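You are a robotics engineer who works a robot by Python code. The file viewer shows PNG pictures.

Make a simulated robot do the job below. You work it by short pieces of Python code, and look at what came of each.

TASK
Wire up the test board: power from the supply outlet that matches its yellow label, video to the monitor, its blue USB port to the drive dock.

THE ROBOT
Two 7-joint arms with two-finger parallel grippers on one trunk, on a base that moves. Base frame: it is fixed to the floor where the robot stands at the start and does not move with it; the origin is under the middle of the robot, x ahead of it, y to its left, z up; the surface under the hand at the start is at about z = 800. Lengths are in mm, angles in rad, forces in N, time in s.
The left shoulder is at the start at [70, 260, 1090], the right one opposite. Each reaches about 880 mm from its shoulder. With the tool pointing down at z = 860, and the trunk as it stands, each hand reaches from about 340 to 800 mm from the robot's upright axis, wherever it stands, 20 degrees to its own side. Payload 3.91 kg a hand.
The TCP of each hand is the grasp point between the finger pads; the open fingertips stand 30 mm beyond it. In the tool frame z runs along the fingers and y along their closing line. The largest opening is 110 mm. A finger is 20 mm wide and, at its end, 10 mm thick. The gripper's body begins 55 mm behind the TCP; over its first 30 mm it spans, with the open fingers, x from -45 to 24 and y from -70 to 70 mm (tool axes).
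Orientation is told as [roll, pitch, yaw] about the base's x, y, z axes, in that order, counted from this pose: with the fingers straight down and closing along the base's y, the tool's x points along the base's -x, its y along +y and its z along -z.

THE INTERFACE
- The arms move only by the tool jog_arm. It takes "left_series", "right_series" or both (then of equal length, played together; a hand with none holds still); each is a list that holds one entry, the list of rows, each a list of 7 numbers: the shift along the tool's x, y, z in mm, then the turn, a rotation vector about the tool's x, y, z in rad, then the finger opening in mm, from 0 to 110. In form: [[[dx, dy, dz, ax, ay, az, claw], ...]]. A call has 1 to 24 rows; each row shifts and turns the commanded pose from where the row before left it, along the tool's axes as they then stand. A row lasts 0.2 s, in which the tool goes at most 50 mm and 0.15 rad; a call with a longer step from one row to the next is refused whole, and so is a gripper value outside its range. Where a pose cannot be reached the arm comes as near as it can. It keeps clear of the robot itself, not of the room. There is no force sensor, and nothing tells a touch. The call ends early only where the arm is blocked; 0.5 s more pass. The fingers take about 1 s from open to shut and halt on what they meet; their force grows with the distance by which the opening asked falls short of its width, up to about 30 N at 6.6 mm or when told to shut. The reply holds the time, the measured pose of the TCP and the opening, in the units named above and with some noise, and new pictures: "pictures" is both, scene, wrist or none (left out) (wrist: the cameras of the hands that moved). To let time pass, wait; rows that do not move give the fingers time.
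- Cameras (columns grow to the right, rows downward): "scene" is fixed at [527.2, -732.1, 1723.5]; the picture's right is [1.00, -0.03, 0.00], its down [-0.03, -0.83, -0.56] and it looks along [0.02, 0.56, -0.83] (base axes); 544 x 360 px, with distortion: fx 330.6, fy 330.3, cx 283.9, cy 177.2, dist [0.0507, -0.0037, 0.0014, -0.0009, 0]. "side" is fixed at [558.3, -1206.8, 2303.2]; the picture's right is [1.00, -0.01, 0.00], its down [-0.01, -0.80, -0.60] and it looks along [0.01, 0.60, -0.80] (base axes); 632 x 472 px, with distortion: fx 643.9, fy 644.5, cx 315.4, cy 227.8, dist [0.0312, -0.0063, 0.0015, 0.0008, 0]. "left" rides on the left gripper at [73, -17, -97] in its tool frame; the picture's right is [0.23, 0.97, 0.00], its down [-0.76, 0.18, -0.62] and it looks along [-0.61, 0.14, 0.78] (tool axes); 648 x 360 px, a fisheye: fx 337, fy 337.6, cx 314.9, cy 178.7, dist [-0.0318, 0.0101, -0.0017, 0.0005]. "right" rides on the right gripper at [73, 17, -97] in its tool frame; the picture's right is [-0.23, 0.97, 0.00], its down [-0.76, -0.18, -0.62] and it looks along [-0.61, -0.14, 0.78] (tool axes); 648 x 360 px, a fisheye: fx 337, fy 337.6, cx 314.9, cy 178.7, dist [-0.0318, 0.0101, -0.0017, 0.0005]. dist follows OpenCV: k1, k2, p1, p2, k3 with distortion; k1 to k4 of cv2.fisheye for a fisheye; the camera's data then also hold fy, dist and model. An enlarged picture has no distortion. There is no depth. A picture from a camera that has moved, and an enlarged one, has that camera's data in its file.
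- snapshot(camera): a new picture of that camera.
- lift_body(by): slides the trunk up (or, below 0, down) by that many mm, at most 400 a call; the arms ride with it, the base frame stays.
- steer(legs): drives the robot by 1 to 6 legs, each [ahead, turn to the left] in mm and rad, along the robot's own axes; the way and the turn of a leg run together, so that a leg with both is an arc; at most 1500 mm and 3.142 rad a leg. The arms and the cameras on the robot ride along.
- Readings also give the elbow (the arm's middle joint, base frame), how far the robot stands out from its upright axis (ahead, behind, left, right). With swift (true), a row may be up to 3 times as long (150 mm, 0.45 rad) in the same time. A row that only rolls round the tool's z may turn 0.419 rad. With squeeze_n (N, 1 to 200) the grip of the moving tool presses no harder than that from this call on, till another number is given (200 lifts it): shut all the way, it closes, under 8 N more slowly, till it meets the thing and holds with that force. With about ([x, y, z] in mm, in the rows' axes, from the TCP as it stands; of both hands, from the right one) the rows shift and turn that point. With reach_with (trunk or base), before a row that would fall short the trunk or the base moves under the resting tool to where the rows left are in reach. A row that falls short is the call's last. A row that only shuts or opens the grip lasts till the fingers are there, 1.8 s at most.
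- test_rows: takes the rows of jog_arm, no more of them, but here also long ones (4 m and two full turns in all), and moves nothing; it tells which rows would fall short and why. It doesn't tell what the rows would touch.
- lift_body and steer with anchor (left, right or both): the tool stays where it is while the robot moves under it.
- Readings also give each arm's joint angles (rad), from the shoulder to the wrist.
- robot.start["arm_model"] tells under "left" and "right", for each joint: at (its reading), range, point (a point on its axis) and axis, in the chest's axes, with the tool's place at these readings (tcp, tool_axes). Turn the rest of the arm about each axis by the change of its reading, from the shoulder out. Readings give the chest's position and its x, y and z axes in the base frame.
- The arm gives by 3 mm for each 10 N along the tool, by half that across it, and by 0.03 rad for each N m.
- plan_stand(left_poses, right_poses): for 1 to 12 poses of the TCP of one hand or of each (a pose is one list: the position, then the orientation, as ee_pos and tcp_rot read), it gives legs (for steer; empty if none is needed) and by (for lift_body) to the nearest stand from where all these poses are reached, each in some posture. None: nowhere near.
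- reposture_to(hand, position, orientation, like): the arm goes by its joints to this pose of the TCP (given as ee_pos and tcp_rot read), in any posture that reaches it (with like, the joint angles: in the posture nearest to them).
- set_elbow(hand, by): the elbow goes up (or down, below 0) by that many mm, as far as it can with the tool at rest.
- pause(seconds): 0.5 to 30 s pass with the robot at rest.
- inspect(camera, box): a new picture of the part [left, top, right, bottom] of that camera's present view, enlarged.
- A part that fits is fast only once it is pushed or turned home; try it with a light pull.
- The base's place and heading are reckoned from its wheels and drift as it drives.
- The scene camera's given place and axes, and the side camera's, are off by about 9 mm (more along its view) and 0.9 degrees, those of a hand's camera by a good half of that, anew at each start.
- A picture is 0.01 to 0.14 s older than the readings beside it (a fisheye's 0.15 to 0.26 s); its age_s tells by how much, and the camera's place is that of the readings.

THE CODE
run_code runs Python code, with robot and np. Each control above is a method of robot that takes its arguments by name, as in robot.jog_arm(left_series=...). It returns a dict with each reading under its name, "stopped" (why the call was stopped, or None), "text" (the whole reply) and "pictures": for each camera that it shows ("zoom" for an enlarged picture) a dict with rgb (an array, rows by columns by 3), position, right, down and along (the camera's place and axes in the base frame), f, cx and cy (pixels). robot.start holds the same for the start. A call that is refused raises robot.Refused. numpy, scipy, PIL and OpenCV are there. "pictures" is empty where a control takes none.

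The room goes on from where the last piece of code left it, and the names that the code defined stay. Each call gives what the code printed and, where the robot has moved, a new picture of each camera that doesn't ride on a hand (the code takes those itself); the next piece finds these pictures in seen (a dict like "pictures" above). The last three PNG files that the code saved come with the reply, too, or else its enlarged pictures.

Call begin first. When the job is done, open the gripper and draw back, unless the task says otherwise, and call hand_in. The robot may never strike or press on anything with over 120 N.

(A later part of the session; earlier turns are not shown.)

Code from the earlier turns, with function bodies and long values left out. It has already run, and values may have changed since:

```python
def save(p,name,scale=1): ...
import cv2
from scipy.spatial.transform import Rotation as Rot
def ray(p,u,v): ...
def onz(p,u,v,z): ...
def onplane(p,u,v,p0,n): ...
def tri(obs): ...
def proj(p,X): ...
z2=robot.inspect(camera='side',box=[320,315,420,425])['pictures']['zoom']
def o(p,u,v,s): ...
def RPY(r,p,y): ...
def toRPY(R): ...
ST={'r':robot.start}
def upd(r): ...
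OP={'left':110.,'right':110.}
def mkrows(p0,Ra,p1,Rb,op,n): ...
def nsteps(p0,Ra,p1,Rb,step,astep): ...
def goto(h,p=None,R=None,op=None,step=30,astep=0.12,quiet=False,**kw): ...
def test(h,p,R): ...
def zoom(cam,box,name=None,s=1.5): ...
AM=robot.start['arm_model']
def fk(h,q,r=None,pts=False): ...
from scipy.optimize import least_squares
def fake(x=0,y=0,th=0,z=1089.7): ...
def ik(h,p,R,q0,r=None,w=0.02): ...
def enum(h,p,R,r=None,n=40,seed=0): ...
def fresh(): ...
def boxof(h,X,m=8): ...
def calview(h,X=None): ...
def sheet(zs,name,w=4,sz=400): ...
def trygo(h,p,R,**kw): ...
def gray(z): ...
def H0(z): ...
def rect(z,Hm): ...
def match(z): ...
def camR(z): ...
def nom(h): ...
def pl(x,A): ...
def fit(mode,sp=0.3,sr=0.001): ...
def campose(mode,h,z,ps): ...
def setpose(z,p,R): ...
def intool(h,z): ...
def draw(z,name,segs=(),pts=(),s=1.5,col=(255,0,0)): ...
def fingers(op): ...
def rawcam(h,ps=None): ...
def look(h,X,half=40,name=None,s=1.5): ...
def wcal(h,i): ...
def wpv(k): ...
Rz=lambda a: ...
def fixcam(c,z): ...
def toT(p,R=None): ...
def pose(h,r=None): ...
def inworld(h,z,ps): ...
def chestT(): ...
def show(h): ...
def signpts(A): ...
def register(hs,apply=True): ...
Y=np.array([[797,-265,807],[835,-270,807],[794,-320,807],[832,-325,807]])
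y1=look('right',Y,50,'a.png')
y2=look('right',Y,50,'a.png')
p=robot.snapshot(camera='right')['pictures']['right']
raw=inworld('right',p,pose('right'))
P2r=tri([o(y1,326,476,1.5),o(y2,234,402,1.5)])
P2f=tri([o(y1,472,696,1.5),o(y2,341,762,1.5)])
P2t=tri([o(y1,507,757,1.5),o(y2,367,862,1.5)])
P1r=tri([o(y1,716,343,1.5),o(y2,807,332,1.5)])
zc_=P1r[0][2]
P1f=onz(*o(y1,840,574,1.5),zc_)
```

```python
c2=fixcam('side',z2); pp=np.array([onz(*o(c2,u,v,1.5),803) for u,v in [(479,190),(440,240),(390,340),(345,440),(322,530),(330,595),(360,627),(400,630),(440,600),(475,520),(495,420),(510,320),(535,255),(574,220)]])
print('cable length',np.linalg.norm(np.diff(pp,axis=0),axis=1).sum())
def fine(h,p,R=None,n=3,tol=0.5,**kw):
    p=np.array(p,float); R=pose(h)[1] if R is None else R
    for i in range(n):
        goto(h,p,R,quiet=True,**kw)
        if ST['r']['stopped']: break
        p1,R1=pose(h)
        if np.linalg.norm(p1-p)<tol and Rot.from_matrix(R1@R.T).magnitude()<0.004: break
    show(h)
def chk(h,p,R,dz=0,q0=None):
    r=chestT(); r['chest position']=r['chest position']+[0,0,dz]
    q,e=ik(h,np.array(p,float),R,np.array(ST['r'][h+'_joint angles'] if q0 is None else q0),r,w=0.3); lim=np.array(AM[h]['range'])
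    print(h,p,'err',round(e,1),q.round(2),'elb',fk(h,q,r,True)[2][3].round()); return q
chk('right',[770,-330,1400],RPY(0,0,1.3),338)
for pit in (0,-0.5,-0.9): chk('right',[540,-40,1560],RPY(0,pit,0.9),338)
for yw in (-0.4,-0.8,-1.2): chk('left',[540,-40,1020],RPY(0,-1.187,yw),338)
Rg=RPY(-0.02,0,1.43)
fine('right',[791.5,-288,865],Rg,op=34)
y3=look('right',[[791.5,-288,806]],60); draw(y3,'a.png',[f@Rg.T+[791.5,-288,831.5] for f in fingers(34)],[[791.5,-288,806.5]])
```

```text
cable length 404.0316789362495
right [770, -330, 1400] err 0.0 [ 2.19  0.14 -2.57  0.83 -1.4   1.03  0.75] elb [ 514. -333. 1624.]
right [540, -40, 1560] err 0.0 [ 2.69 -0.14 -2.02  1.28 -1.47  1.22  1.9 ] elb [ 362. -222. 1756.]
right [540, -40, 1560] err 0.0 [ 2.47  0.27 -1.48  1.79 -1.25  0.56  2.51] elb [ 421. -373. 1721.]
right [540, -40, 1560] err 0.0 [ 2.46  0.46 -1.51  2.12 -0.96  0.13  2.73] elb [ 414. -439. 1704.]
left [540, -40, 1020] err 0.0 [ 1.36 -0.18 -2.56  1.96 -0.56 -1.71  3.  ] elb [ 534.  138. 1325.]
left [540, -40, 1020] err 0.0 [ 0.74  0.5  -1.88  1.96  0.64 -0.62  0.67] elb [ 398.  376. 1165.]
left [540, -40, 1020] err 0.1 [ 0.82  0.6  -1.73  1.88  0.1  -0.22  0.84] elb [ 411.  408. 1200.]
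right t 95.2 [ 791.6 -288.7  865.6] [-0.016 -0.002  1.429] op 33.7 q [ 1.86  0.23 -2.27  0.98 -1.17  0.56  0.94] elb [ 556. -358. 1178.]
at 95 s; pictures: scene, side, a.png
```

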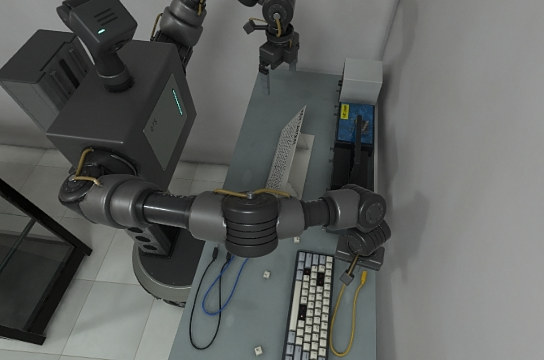

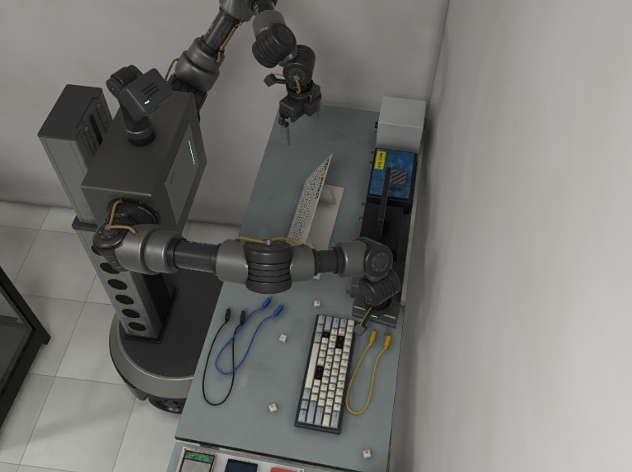

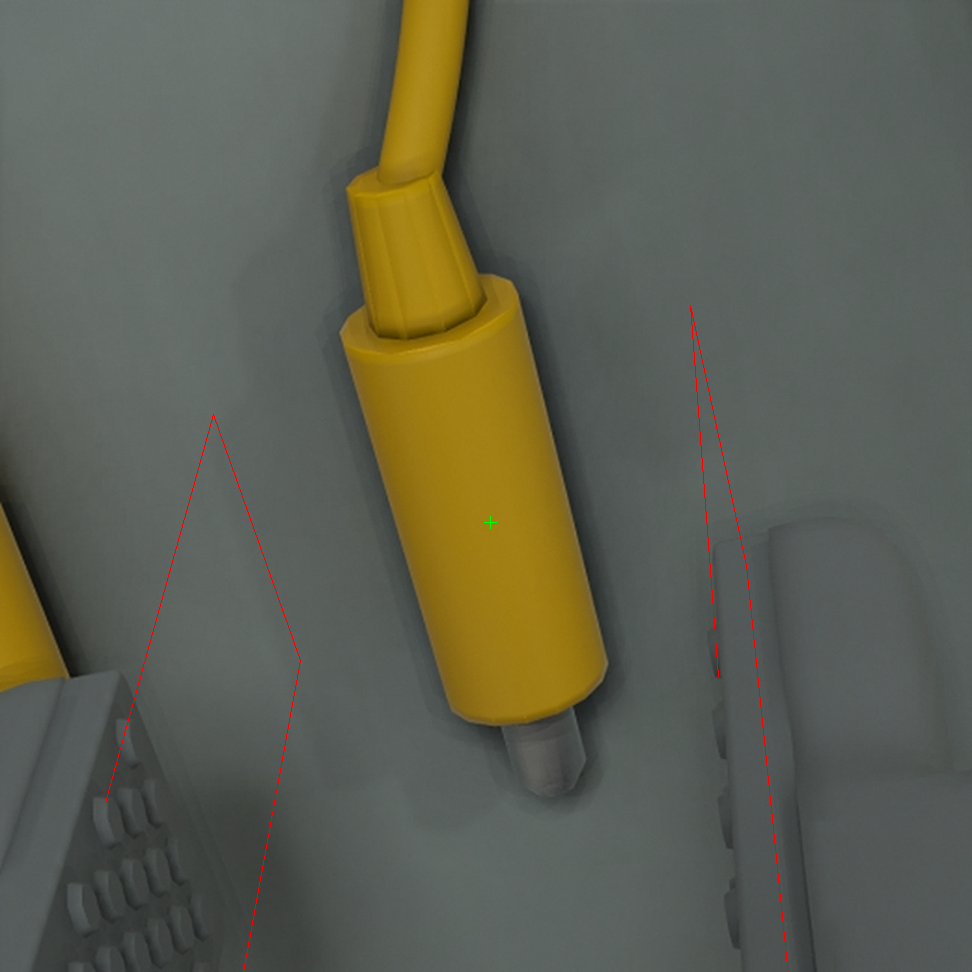

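```python
def grip(h,op,**kw):
    OP[h]=op; r=upd(robot.jog_arm(**{h+'_series':[[[0,0,0,0,0,0,float(op)]]]},**kw)); show(h)
fine('right',[791.5,-288,838],Rg,op=30,step=15)
fine('right',[791.5,-288,831.8],Rg,step=10,n=2)
grip('right',0)
goto('right',[790,-292,880],Rg,step=15)
fresh(); y4=look('right',[pose('right')[0]+[0,0,-25]],70,'a.png')
```

```text
right t 97.0 [ 790.4 -286.9  838. ] [-0.024 -0.003  1.426] op 30.2 q [ 1.81  0.24 -2.25  1.   -1.13  0.5   0.96] elb [ 555. -369. 1160.]
right t 97.9 [ 792.4 -289.4  832.1] [-0.018 -0.003  1.438] op 30.2 q [ 1.8   0.24 -2.26  0.97 -1.13  0.52  0.94] elb [ 557. -358. 1155.]
right t 98.7 [ 792.  -289.5  831.6] [-0.017 -0.003  1.438] op 10.6 q [ 1.8   0.24 -2.26  0.98 -1.13  0.52  0.94] elb [ 557. -358. 1155.]
right t 100.0 [ 790.1 -291.1  882.1] [-0.016 -0.002  1.428] op 10.6 q [ 1.88  0.24 -2.26  0.98 -1.2   0.57  0.92] elb [ 552. -362. 1186.]
at 100 s; pictures: scene, side, a.png
```

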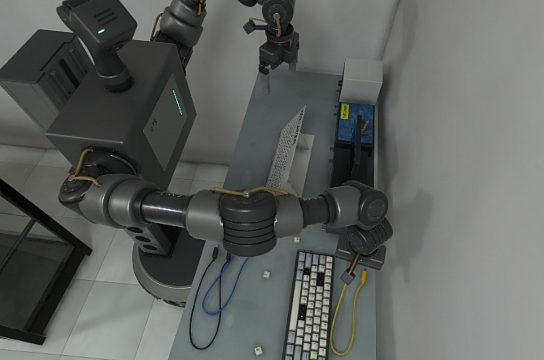

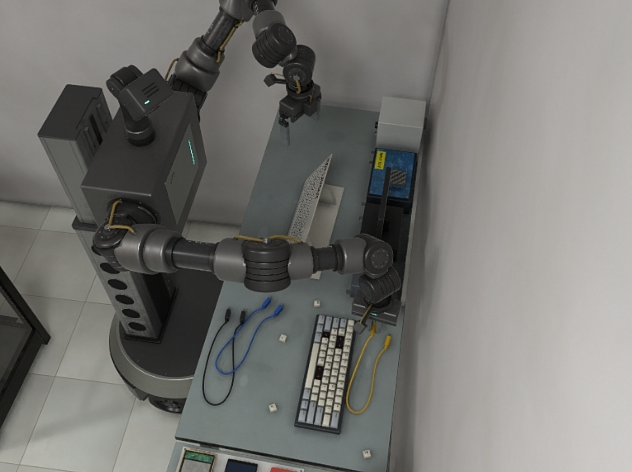

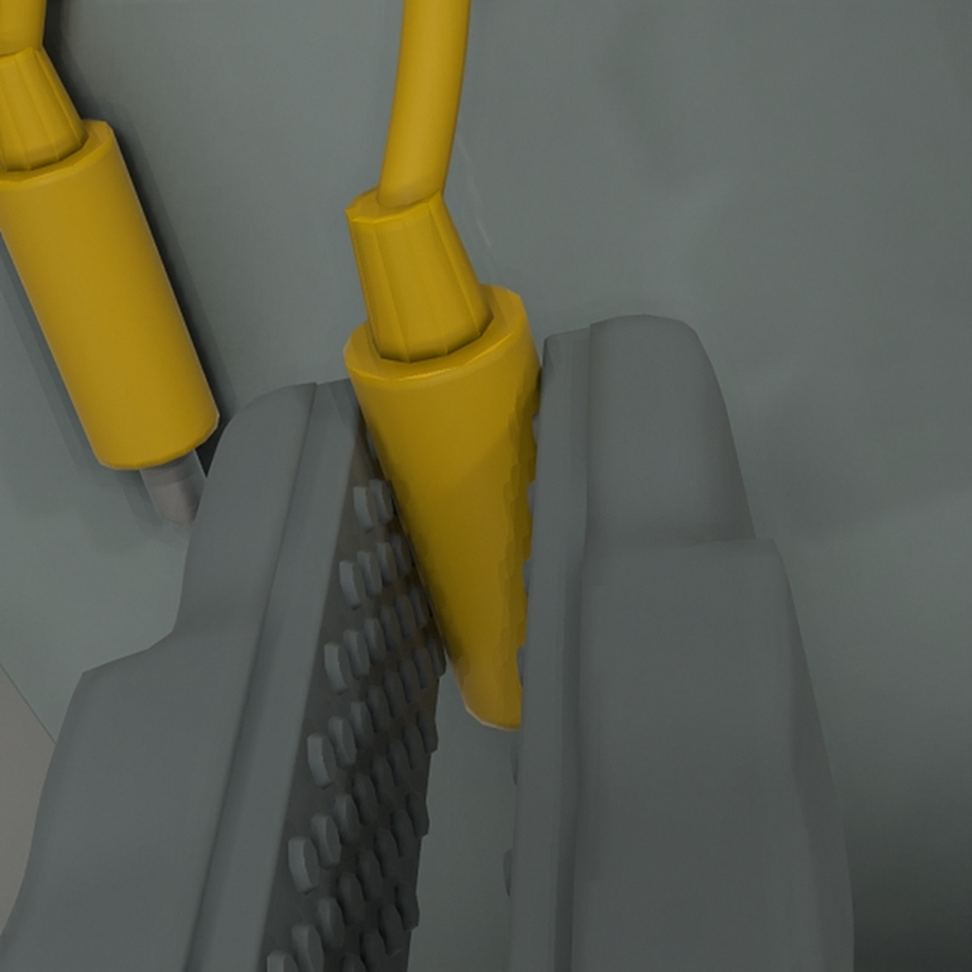

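```python
trygo('right',[785,-350,1020],RPY(0,0,1.43),step=20)
r=upd(robot.lift_body(by=200)); show('right')
s1=zoom('side',[300,200,450,430],'a.png',1.5)
```

```text
right t 102.6 [ 783.7 -349.  1017.5] [-0.011  0.     1.428] op 10.5 q [ 2.11  0.19 -2.52  0.85 -1.31  0.93  0.68] elb [ 521. -352. 1263.]
right t 105.6 [ 785.  -347.5 1217.2] [-0.009 -0.002  1.426] op 10.5 q [ 2.11  0.19 -2.52  0.84 -1.32  0.93  0.67] elb [ 523. -353. 1462.]
at 106 s; pictures: scene, side, a.png
```

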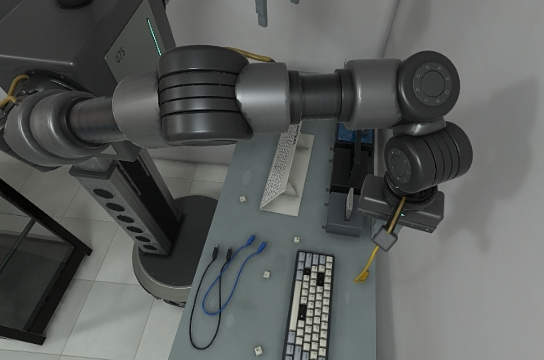

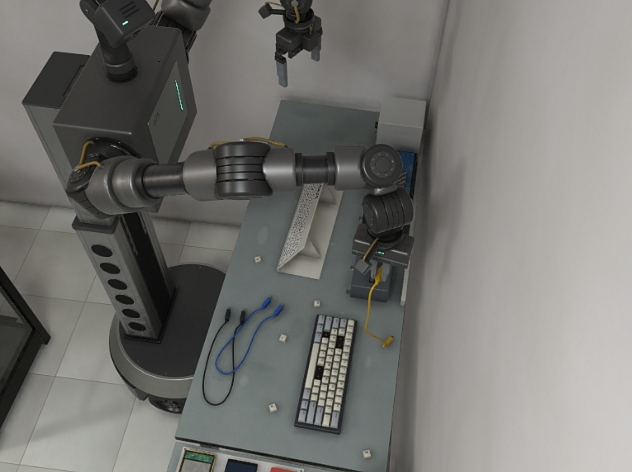

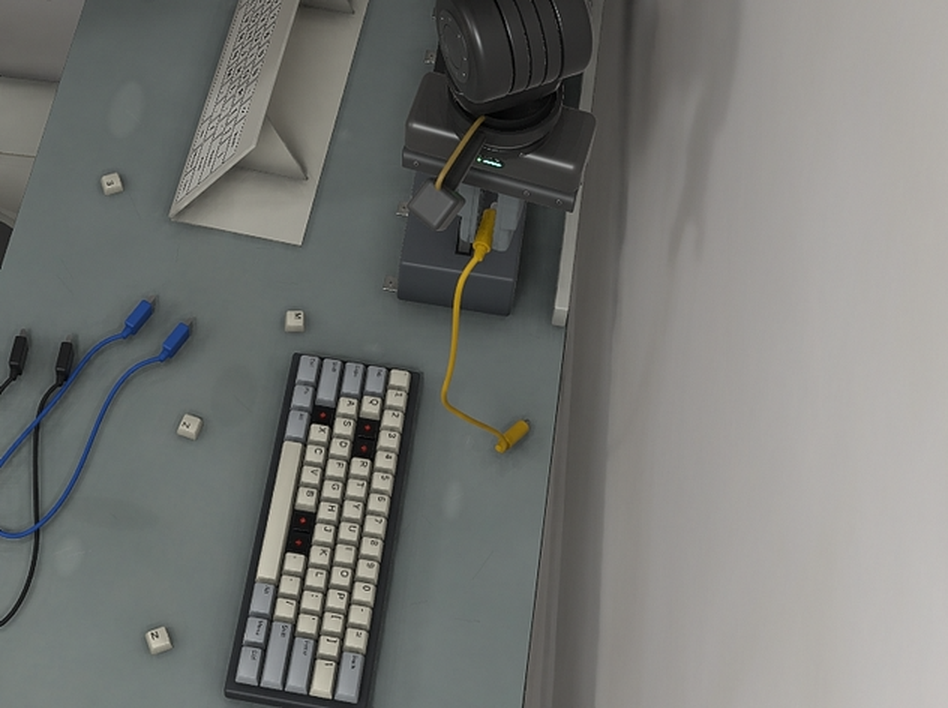

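```python
r=upd(robot.lift_body(by=135)); show('right')
trygo('right',[765,-350,1400],RPY(0,0,1.43),step=10)
zs=[]
for i in range(8):
    zs.append(zoom('side',[330,200,450,350])); upd(robot.pause(seconds=0.5))
sheet(zs,'a.png')
```

```text
right t 108.4 [ 784.9 -348.5 1351.8] [-0.009 -0.002  1.426] op 10.5 q [ 2.11  0.19 -2.53  0.84 -1.32  0.94  0.67] elb [ 524. -352. 1596.]
right t 110.1 [ 766.  -349.  1400.5] [0.004 0.004 1.44 ] op 10.5 q [ 2.18  0.15 -2.58  0.78 -1.47  1.03  0.52] elb [ 511. -337. 1620.]
at 115 s; pictures: scene, side, a.png
```

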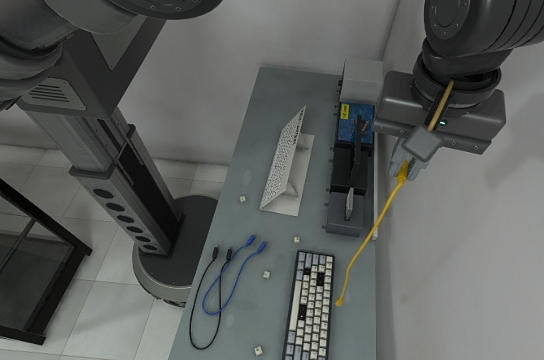

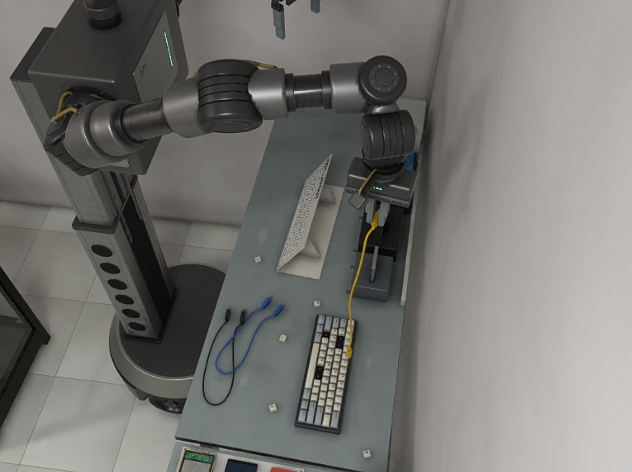

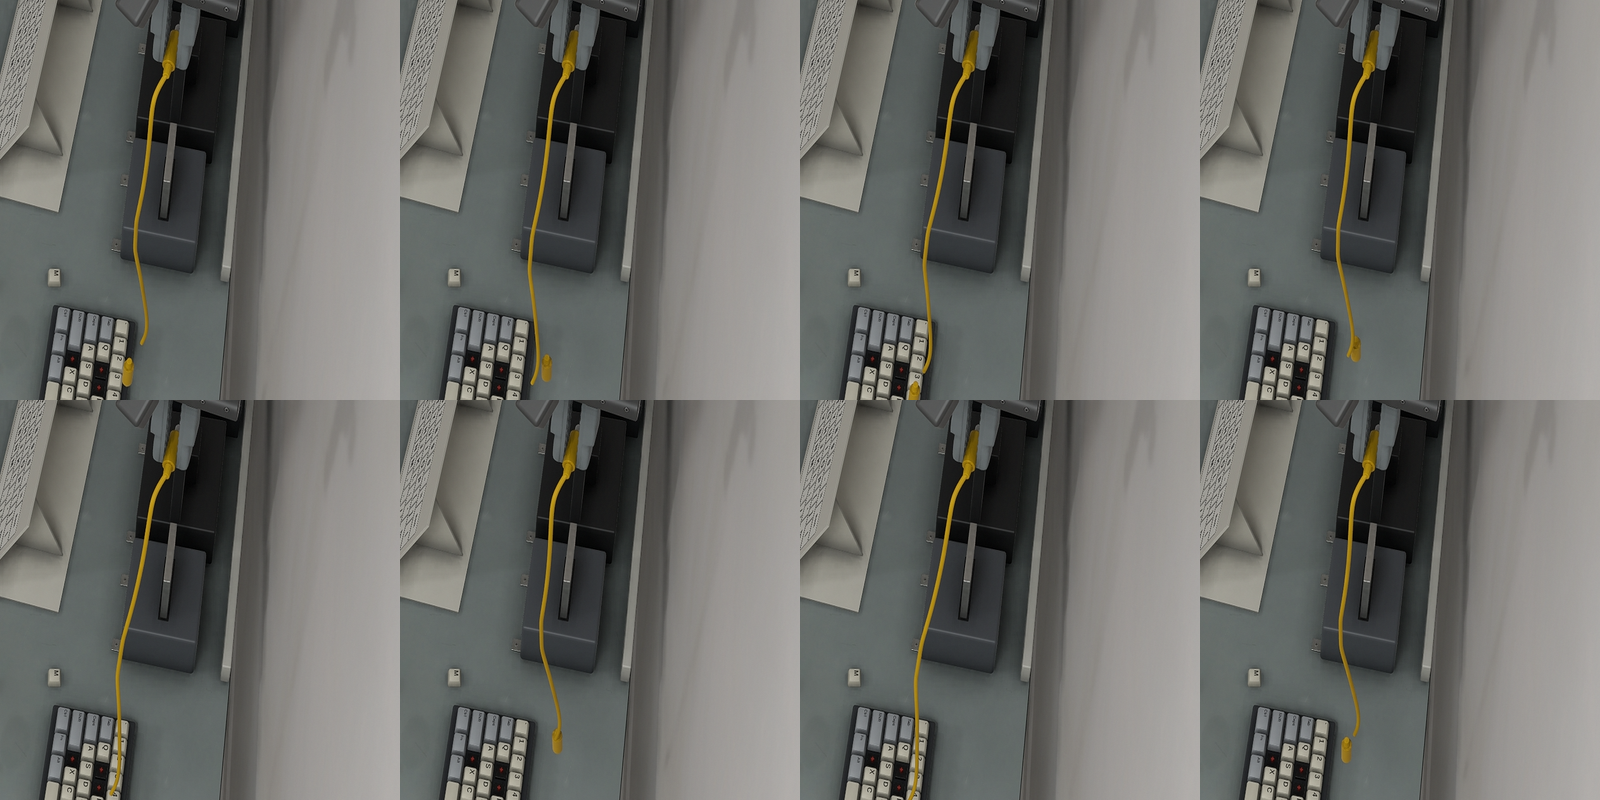

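```python
trygo('left',[500,260,1400],RPY(0,0,-0.8))
def smooth(h,p,R,T,op=None,**kw):
    # eased straight move lasting T seconds (one call, T<=4.8)
    p0,Ra=pose(h);p=np.array(p,float);n=int(round(T/0.2));rv=Rot.from_matrix(Ra.T@R).as_rotvec()
    if op is not None: OP[h]=op
    s=np.linspace(0,1,n+1);s=s-np.sin(2*np.pi*s)/(2*np.pi);rows=[]
    for a,b in zip(s[:-1],s[1:]):
        Ri=Ra@Rot.from_rotvec(rv*a).as_matrix(); rows.append([*map(float,Ri.T@(p-p0)*(b-a)),*map(float,rv*(b-a)),float(OP[h])])
    return rows
def sgo(h,p,R=None,T=4.0,op=None,**kw):
    R=pose(h)[1] if R is None else R
    rows=smooth(h,p,R,T,op); t=robot.test_rows(**{h+'_series':[rows]})['text']
    if 'every' not in t: print(p,t); return False
    upd(robot.jog_arm(**{h+'_series':[rows]},**kw)); show(h); return True
sgo('right',[620,-340,1490],RPY(0,-0.3,1.3))
sgo('right',[530,-60,1510],RPY(0,-0.6,0.9),4.8)
upd(robot.pause(seconds=15))
zs=[]
for i in range(8):
    zs.append(zoom('side',[240,80,380,260])); upd(robot.pause(seconds=0.5))
sheet(zs,'a.png')
```

```text
left t 119.1 [ 500.4  264.3 1398.6] [-0.003 -0.009 -0.808] op 110.1 q [ 2.62  0.73 -2.15  2.2  -1.28  0.7   2.09] elb [ 336.  452. 1676.]
right t 123.3 [ 619.9 -343.2 1488. ] [ 0.002 -0.299  1.302] op 10.5 q [ 2.58  0.68 -2.17  1.63 -1.33  0.87  1.23] elb [ 374. -523. 1678.]
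right t 128.3 [ 530.8  -60.3 1511. ] [ 0.005 -0.607  0.892] op 10.6 q [ 2.5   0.4  -1.63  2.08 -0.97  0.38  2.7 ] elb [ 406. -422. 1714.]
at 147 s; pictures: scene, side, a.png
```

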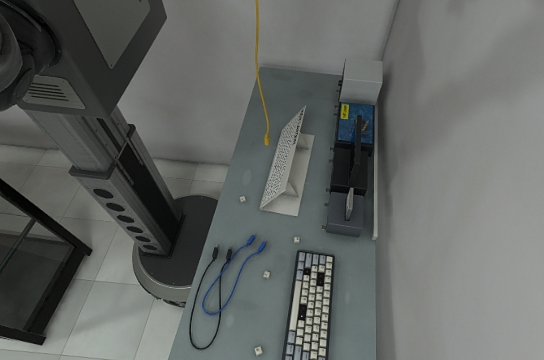

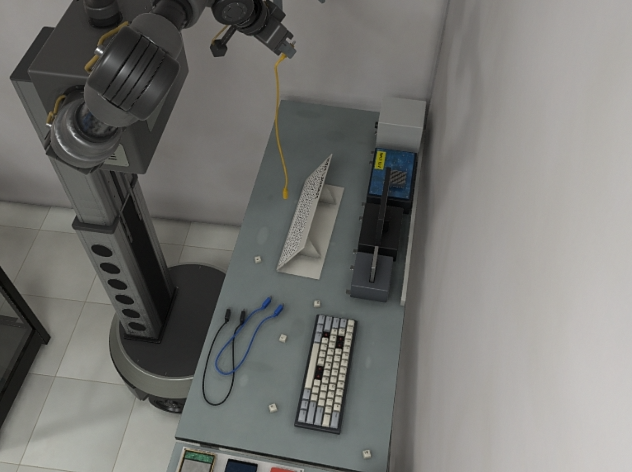

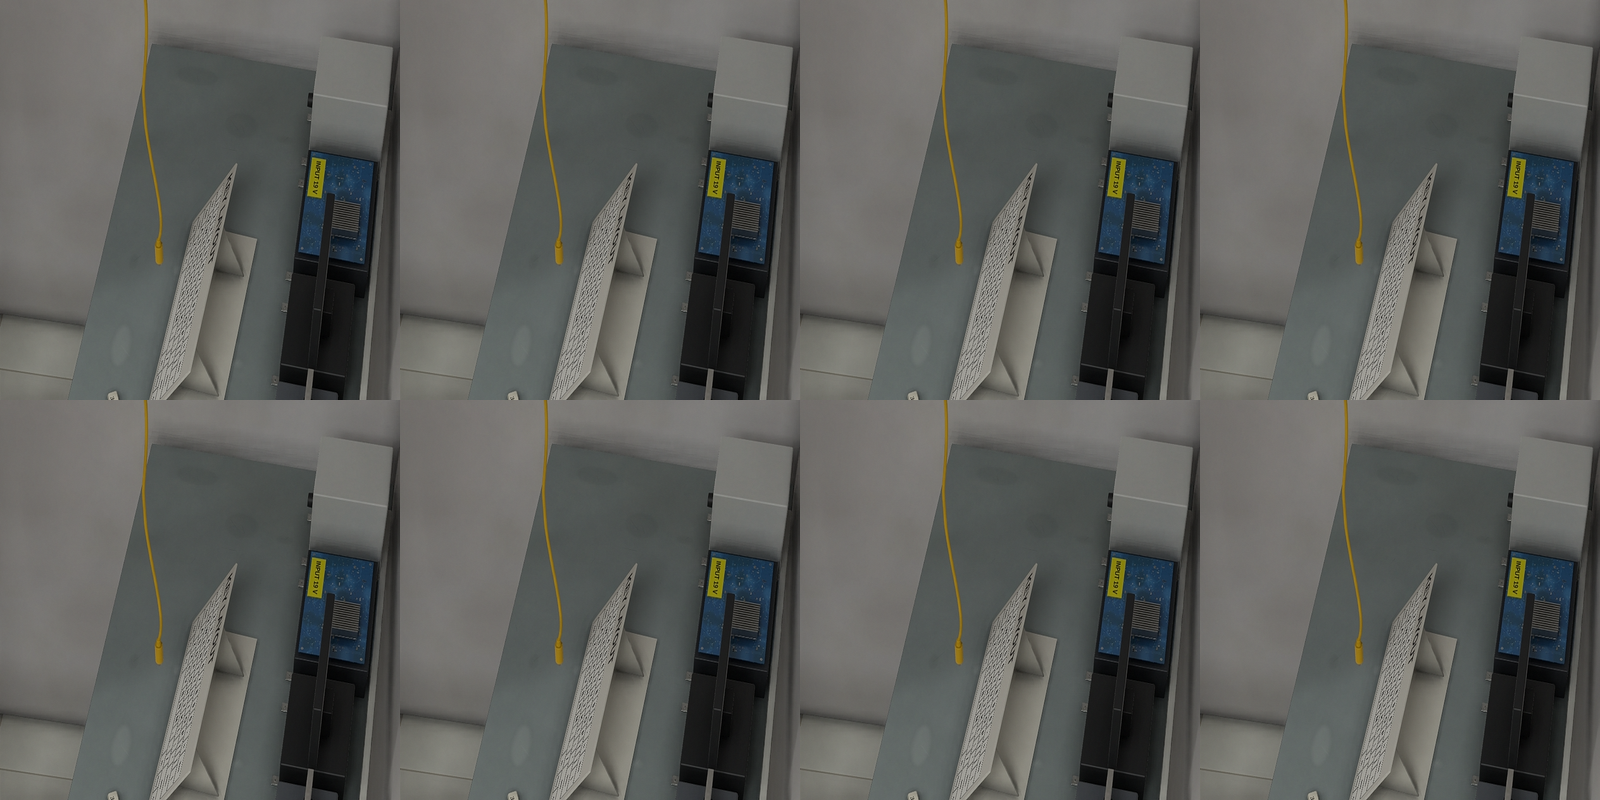

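```python
def Rh(a,tilt):
    h=np.array([np.cos(a),np.sin(a),0]);Z=np.array([0,0,1.]);z=h*np.cos(tilt)-Z*np.sin(tilt);x=h*np.sin(tilt)+Z*np.cos(tilt)
    return np.stack([x,np.cross(z,x),z],1)
print(tri([(fixcam('side',seen['side']),286,193),(fixcam('scene',seen['scene']),267,141)]))
q=None
for p,R in [([520,180,1350],Rh(-0.9,1.57)),([520,130,1200],Rh(-0.9,1.0)),([480,40,1100],Rh(-0.9,0.384)),([530,-40,1050],Rh(-0.9,0.384))]:
    q=chk('left',p,R,0,q if q is not None else [2.6,0.5,-2.15,2.1,-1.2,0.7,-0.7])
```

```text
(array([494.339,  56.06 , 912.736]), [2.0, 2.0])
left [520, 180, 1350] err 0.0 [ 2.47  0.52 -2.13  2.22 -1.07  0.58 -0.87] elb [ 396.  387. 1682.]
left [520, 130, 1200] err 0.0 [ 1.96  0.75 -2.13  2.5  -0.72 -0.42 -0.95] elb [ 450.  459. 1521.]
left [480, 40, 1100] err 0.0 [ 0.53  0.84 -1.5   2.37  0.29 -0.63 -2.54] elb [ 309.  480. 1189.]
left [530, -40, 1050] err 0.0 [ 0.57  0.57 -1.5   2.07  0.25 -0.61 -2.5 ] elb [ 353.  399. 1144.]
at 147 s; pictures: none, as the robot has not moved
```

```python
def pathchk(h,W_,q0=None,dz=0,n=6):
    r=chestT(); r['chest position']=r['chest position']+[0,0,dz]
    q=np.array(ST['r'][h+'_joint angles'] if q0 is None else q0); p0,Ra=fk(h,q,r)
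    for p,R in W_:
        p=np.array(p,float);rv=Rot.from_matrix(Ra.T@R).as_rotvec();em=0;E=[]
        for s in np.linspace(0,1,n+1)[1:]:
            q,e=ik(h,p0+(p-p0)*s,Ra@Rot.from_rotvec(rv*s).as_matrix(),q,r,w=0.3);em=max(em,e);E.append(fk(h,q,r,True)[2][3])
        E=np.array(E);print(p,'err',round(em,1),q.round(2),'elb',E[-1].round(),'t range',E[:,1].min().round(),E[:,1].max().round());p0,Ra=p,R
pathchk('left',[([600,200,1330],RPY(0,0,-2.2)),([640,160,1250],Rh(-0.6,1.57)),([640,100,1150],Rh(-0.6,1.0)),([580,0,1090],Rh(-0.7,0.384)),([625,-45,1080],Rh(-0.7,0.384))])
print(test('right',[620,-50,1560],RPY(0,-0.6,0.9)))
```

```text
[ 600.  200. 1330.] err 0.0 [ 2.37  0.47 -2.24  1.93 -1.08  0.56  0.7 ] elb [ 430.  370. 1661.] t range 370.0 440.0
[ 640.  160. 1250.] err 0.0 [ 2.23  0.28 -2.42  1.81 -0.82  0.48 -0.76] elb [ 479.  307. 1634.] t range 307.0 361.0
[ 640.  100. 1150.] err 0.0 [ 1.95  0.42 -2.37  2.09 -0.48 -0.43 -0.75] elb [ 510.  359. 1534.] t range 320.0 359.0
[ 580.    0. 1090.] err 0.0 [ 1.13  0.51 -2.21  2.12  0.85 -0.82 -2.28] elb [ 474.  385. 1262.] t range 365.0 396.0
[ 625.  -45. 1080.] err 0.0 [ 1.19  0.38 -2.16  1.93  0.64 -0.82 -2.02] elb [ 500.  341. 1275.] t range 341.0 377.0
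every row is in reach
at 147 s; pictures: scene, side
```

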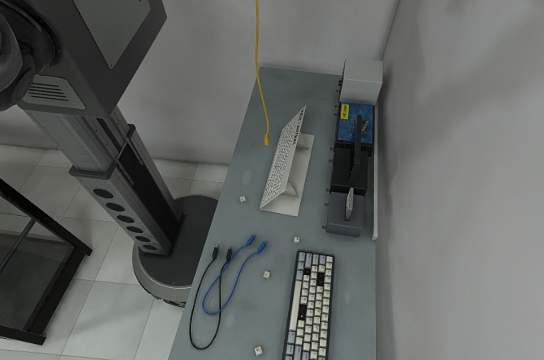

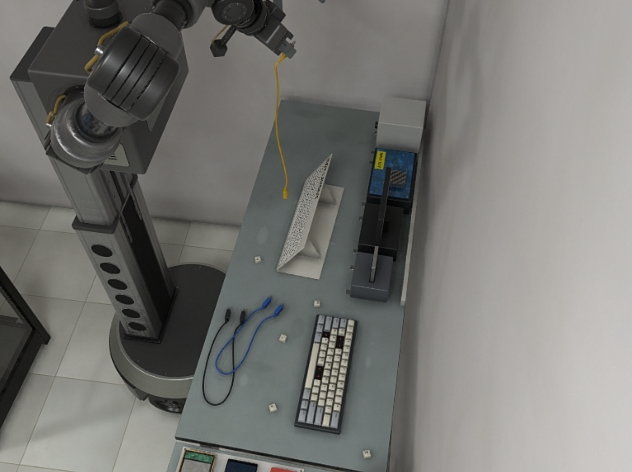

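```python
sgo('right',[630,-60,1560],RPY(0,-0.6,0.9))
for p,R in [([600,200,1330],RPY(0,0,-2.2)),([640,170,1250],Rh(-0.6,1.57)),([630,130,1160],Rh(-0.6,1.0)),([570,50,1110],Rh(-0.7,0.5))]:
    if not trygo('left',p,R) or toT(np.array(ST['r']['left_elbow']))[1]>460: break
upd(robot.pause(seconds=5))
p=robot.snapshot(camera='left')['pictures']['left']; save(p,'a.png',2)
p2=robot.snapshot(camera='right')['pictures']['right']; save(p2,'b.png',2)
```

```text
right t 151.4 [ 630.6  -59.8 1559.1] [-0.002 -0.603  0.895] op 10.5 q [ 2.48  0.31 -1.76  1.64 -1.01  0.54  2.34] elb [ 418. -389. 1714.]
left t 154.4 [ 601.   199.4 1330.9] [-0.002  0.002 -2.198] op 110.1 q [ 2.34  0.48 -2.19  1.92 -1.14  0.55  0.69] elb [ 437.  377. 1653.]
left t 157.6 [ 640.   169.2 1248.5] [0.    0.002 2.54 ] op 110.1 q [ 2.12  0.39 -2.18  1.79 -1.09  0.4  -0.86] elb [ 489.  342. 1598.]
left t 159.2 [ 628.2  132.5 1163.2] [0.002 0.575 2.545] op 110.1 q [ 1.83  0.64 -2.13  2.16 -0.7  -0.44 -0.84] elb [ 482.  427. 1493.]
left t 160.6 [ 570.1   48.9 1108.7] [0.006 1.064 2.451] op 110.1 q [ 1.09  0.74 -1.93  2.26  0.37 -0.87 -2.09] elb [ 431.  455. 1279.]
at 166 s; pictures: scene, side, a.png, b.png
```

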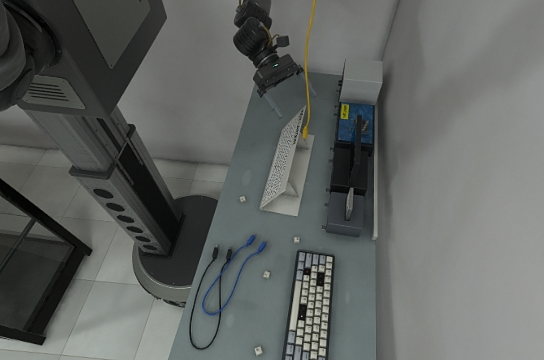

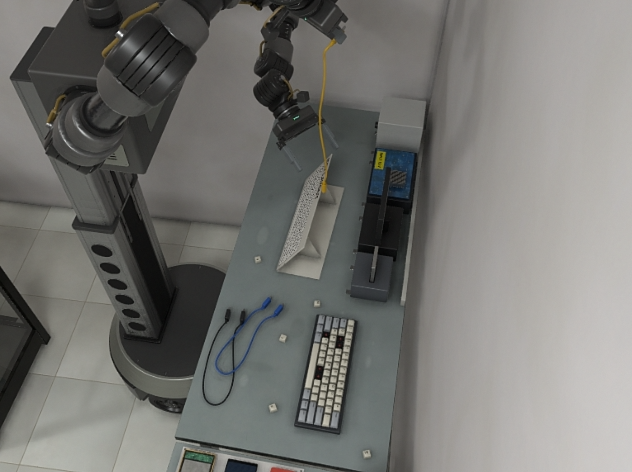

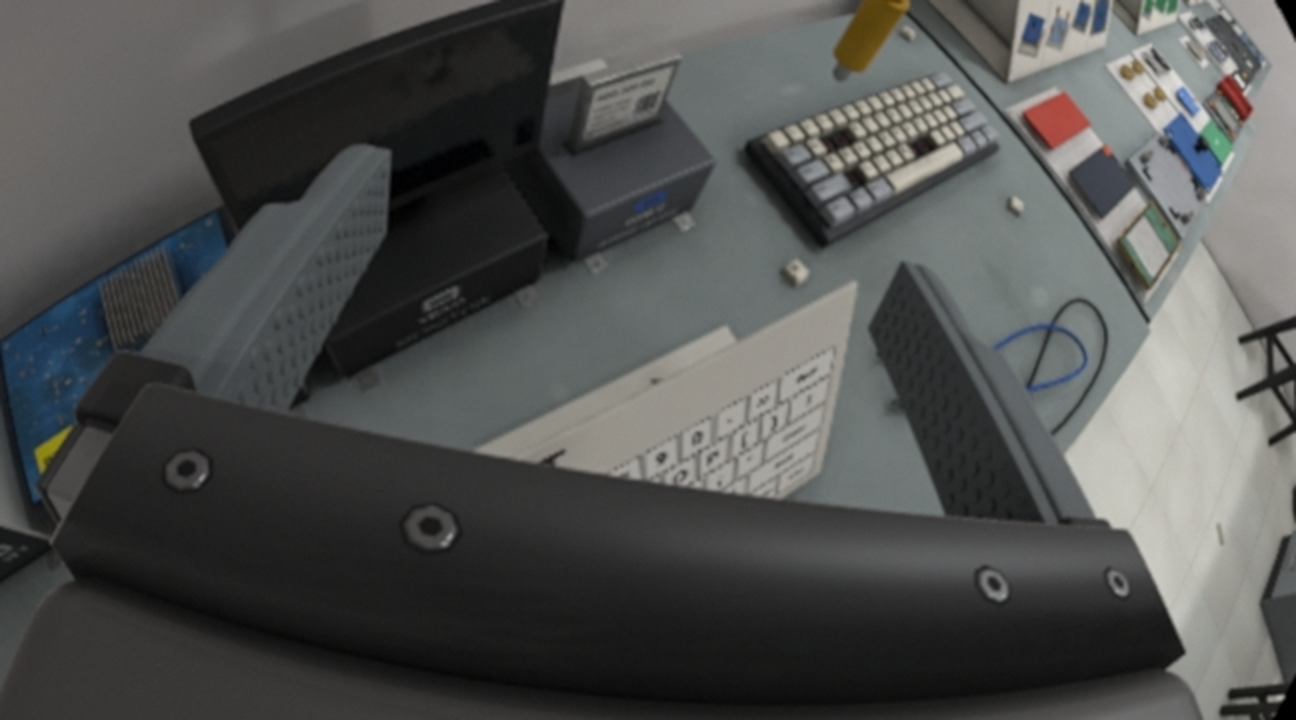

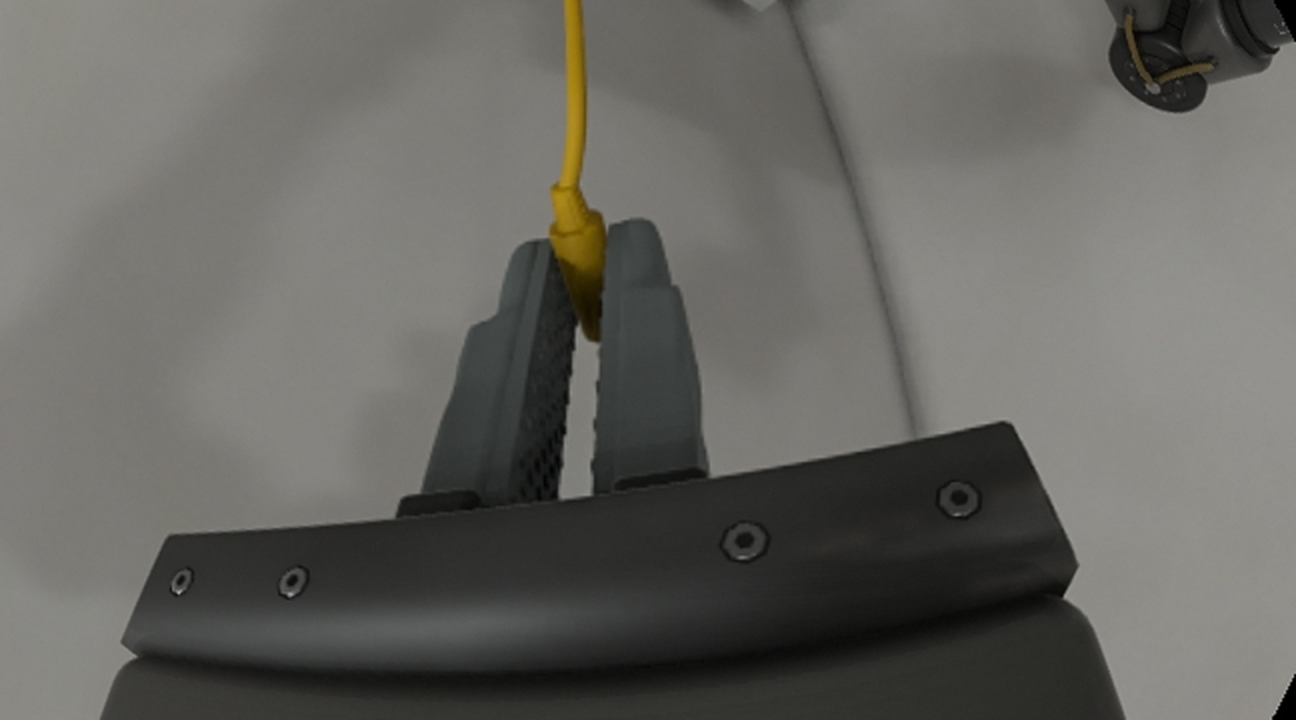

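```python
raw=inworld('left',p,pose('left'))
B0,e=tri([o(raw,852,55,2),(fixcam('side',seen['side']),324.5,189)]);print(B0,e)
trygo('left',B0+[-75,45,30],Rh(-0.55,0.384),op=70);upd(robot.pause(seconds=3))
v1=look('left',[B0+[0,0,10]],45,'a.png')
trygo('left',B0+[-35,75,20],Rh(-1.05,0.384));fresh()
v2=look('left',[B0+[0,0,10]],45,'b.png')
```

```text
[ 623.765  -62.642 1095.28 ] [5.06, 5.06]
left t 166.6 [ 548.9  -12.6 1123.8] [-0.008  1.177  2.568] op 70.3 q [ 0.69  0.45 -1.74  2.29  1.11 -1.01 -2.99] elb [ 397.  356. 1148.]
left t 171.1 [ 590.5   13.9 1114.3] [-0.016  1.193  2.081] op 70.3 q [ 1.25  0.7  -2.06  2.07  0.29 -0.37 -2.02] elb [ 458.  445. 1314.]
at 172 s; pictures: scene, side, a.png, b.png
```

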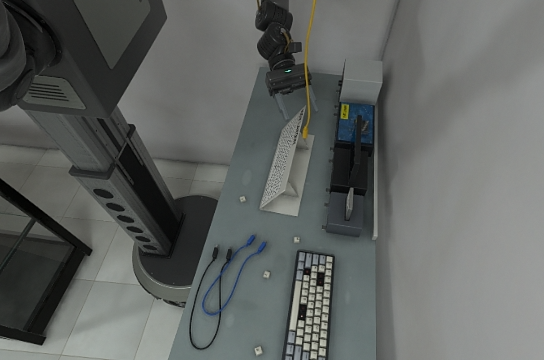

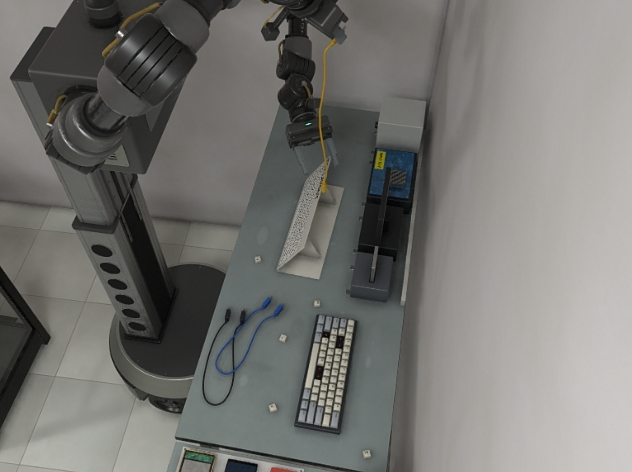

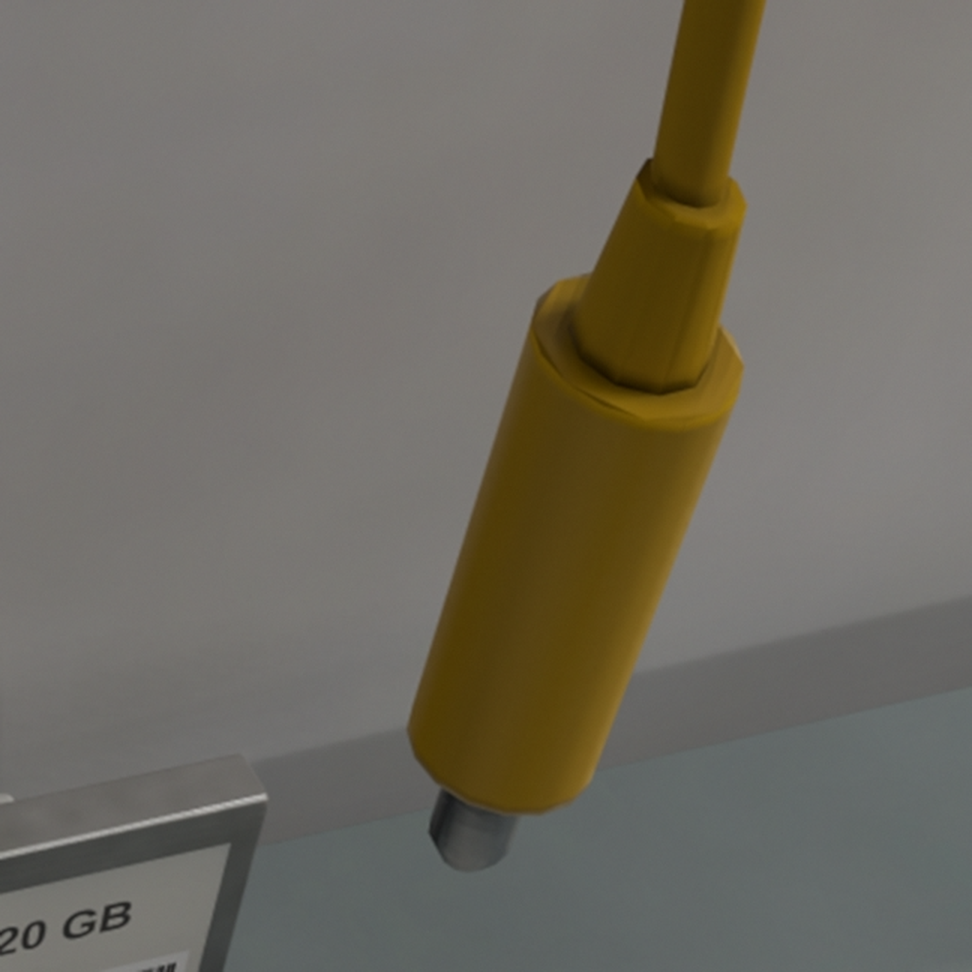

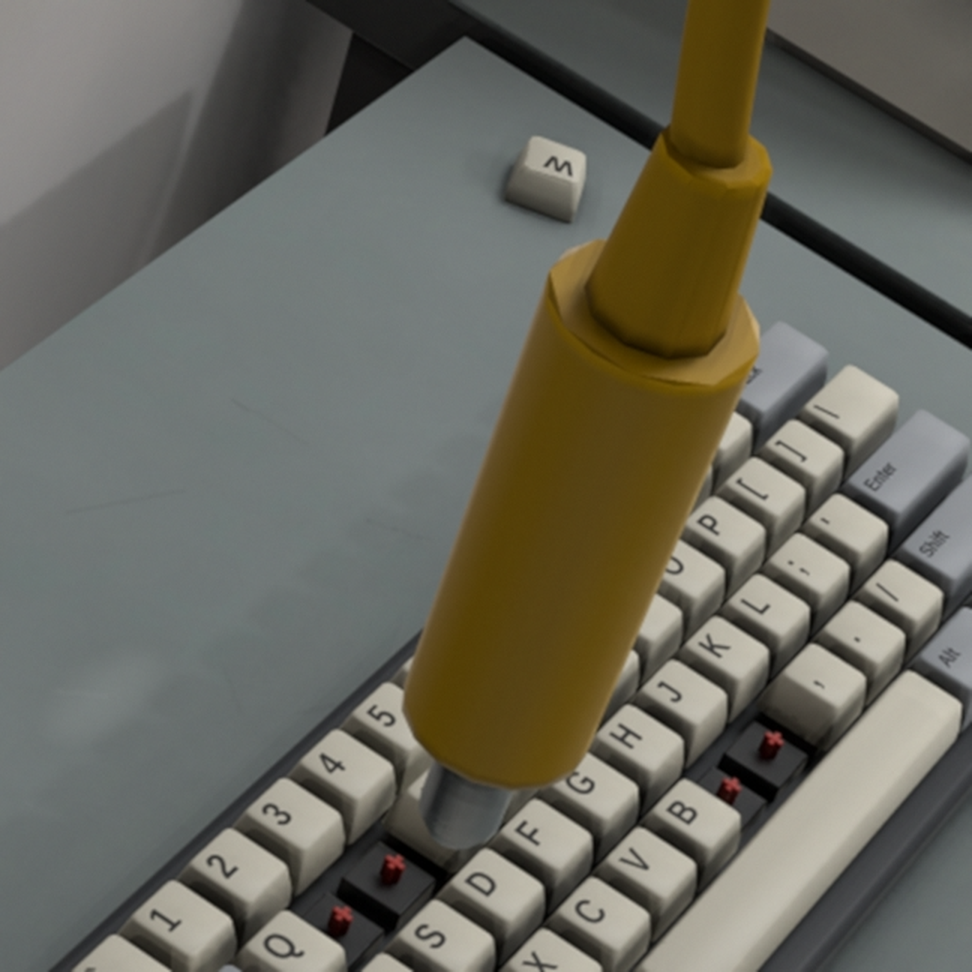

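```python
from scipy import ndimage as ndi
from scipy.spatial import ConvexHull
def sdf(mask): return np.where(mask,-(ndi.distance_transform_edt(mask)-0.5),ndi.distance_transform_edt(~mask)-0.5)
def ymask(z):
    a=cv2.GaussianBlur(z['rgb'],(3,3),0).astype(float); return ((a[...,0]-a[...,2])/(a[...,0]+a[...,2]+10)>0.25)
def frame(d):
    d=d/np.linalg.norm(d);a=np.cross(d,[0.3,0.5,0.81]);a/=np.linalg.norm(a);return d,a,np.cross(d,a)
def circ(c,d,r,n=36):
    d,a,b=frame(d);t=np.linspace(0,2*np.pi,n+1);return c+r*(np.outer(np.cos(t),a)+np.outer(np.sin(t),b))
def hullpts(uv,n=120):
    h=uv[ConvexHull(uv).vertices];h=np.vstack([h,h[:1]]);s=np.r_[0,np.cumsum(np.linalg.norm(np.diff(h,axis=0),axis=1))]
    i0=np.argmax(h[:,1]);t=(s[i0]+np.linspace(0,s[-1],n,endpoint=False))%s[-1];return np.stack([np.interp(t,s,h[:,0]),np.interp(t,s,h[:,1])],1)
def barrel_pts(z,F,Rr,r):
    # silhouette samples: two side lines, front rim, rear rim
    d=(F-Rr)/np.linalg.norm(F-Rr);v=(F+Rr)/2-z['position'];v=v-d*(v@d);D=np.linalg.norm(v);v/=D;s=np.cross(d,v);k=r/D
    P=[]
    for sg in (1,-1): P+=[Rr+(F-Rr)*t+r*(sg*s*np.sqrt(1-k*k)-v*k) for t in np.linspace(0.05,0.95,15)]
    fs=1 if (F-z['position'])@d>0 else -1
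    for a in np.linspace(-1.2,1.2,13): P.append(F+r*(np.sin(a)*s-fs*np.cos(a)*v))
    for a in (-1.3,-1.15,-1.0,1.0,1.15,1.3): P.append(Rr+r*(np.sin(a)*s+fs*np.cos(a)*v))
    return proj(z,np.array(P))
def fitbarrel(views,F,Rr,r=None,L=None):
    S=[sdf(ymask(z)) for z in views]
    def f(x):
        rr=x[6] if r is None else r
        out=[ndi.map_coordinates(s,barrel_pts(z,x[:3],x[3:6],rr)[:,::-1].T,order=1,mode='nearest')*np.linalg.norm(x[:3]-z['position'])/z['f'] for z,s in zip(views,S)]
        out.append([0 if L is None else 3*(np.linalg.norm(x[:3]-x[3:6])-L),0 if r is None else x[6]-r]);return np.concatenate(out)
    x=np.r_[F,Rr,6.5]
    for fs_ in (1.0,0.15): x=least_squares(f,x,loss='cauchy',f_scale=fs_,diff_step=None).x
    e=f(x);print('front',x[:3],'dir',(x[:3]-x[3:6])/np.linalg.norm(x[:3]-x[3:6]),'L',np.linalg.norm(x[:3]-x[3:6]).round(2),'r',x[6].round(2),'med err',np.median(abs(e)).round(3),'inl',(abs(e)<0.3).mean().round(2));return x
def bsegs(F,d,L=32,r=6.5,tip=10): return [circ(F,d,r),circ(F-d*L,d,r),circ(F+d*(tip-2),d,2.75),circ(F+d*tip,d,1.5),np.array([F-d*L,F+d*tip])]
Rr=tri([o(v1,640,345,1.5),o(v2,653,312,1.5)])[0];F=tri([o(v1,501,755,1.5),o(v2,497,730,1.5)])[0]
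x=fitbarrel([v1,v2],F,Rr);dB=(x[:3]-x[3:6]);LB=np.linalg.norm(dB);dB/=LB;FB=x[:3]
draw(v1,'a.png',bsegs(FB,dB,LB,x[6]));draw(v2,'b.png',bsegs(FB,dB,LB,x[6]))
```

```text
front [ 618.786  -64.844 1092.692] dir [-0.005  0.005 -1.   ] L 26.74 r 5.84 med err 0.031 inl 0.86
at 172 s; pictures: a.png, b.png
```

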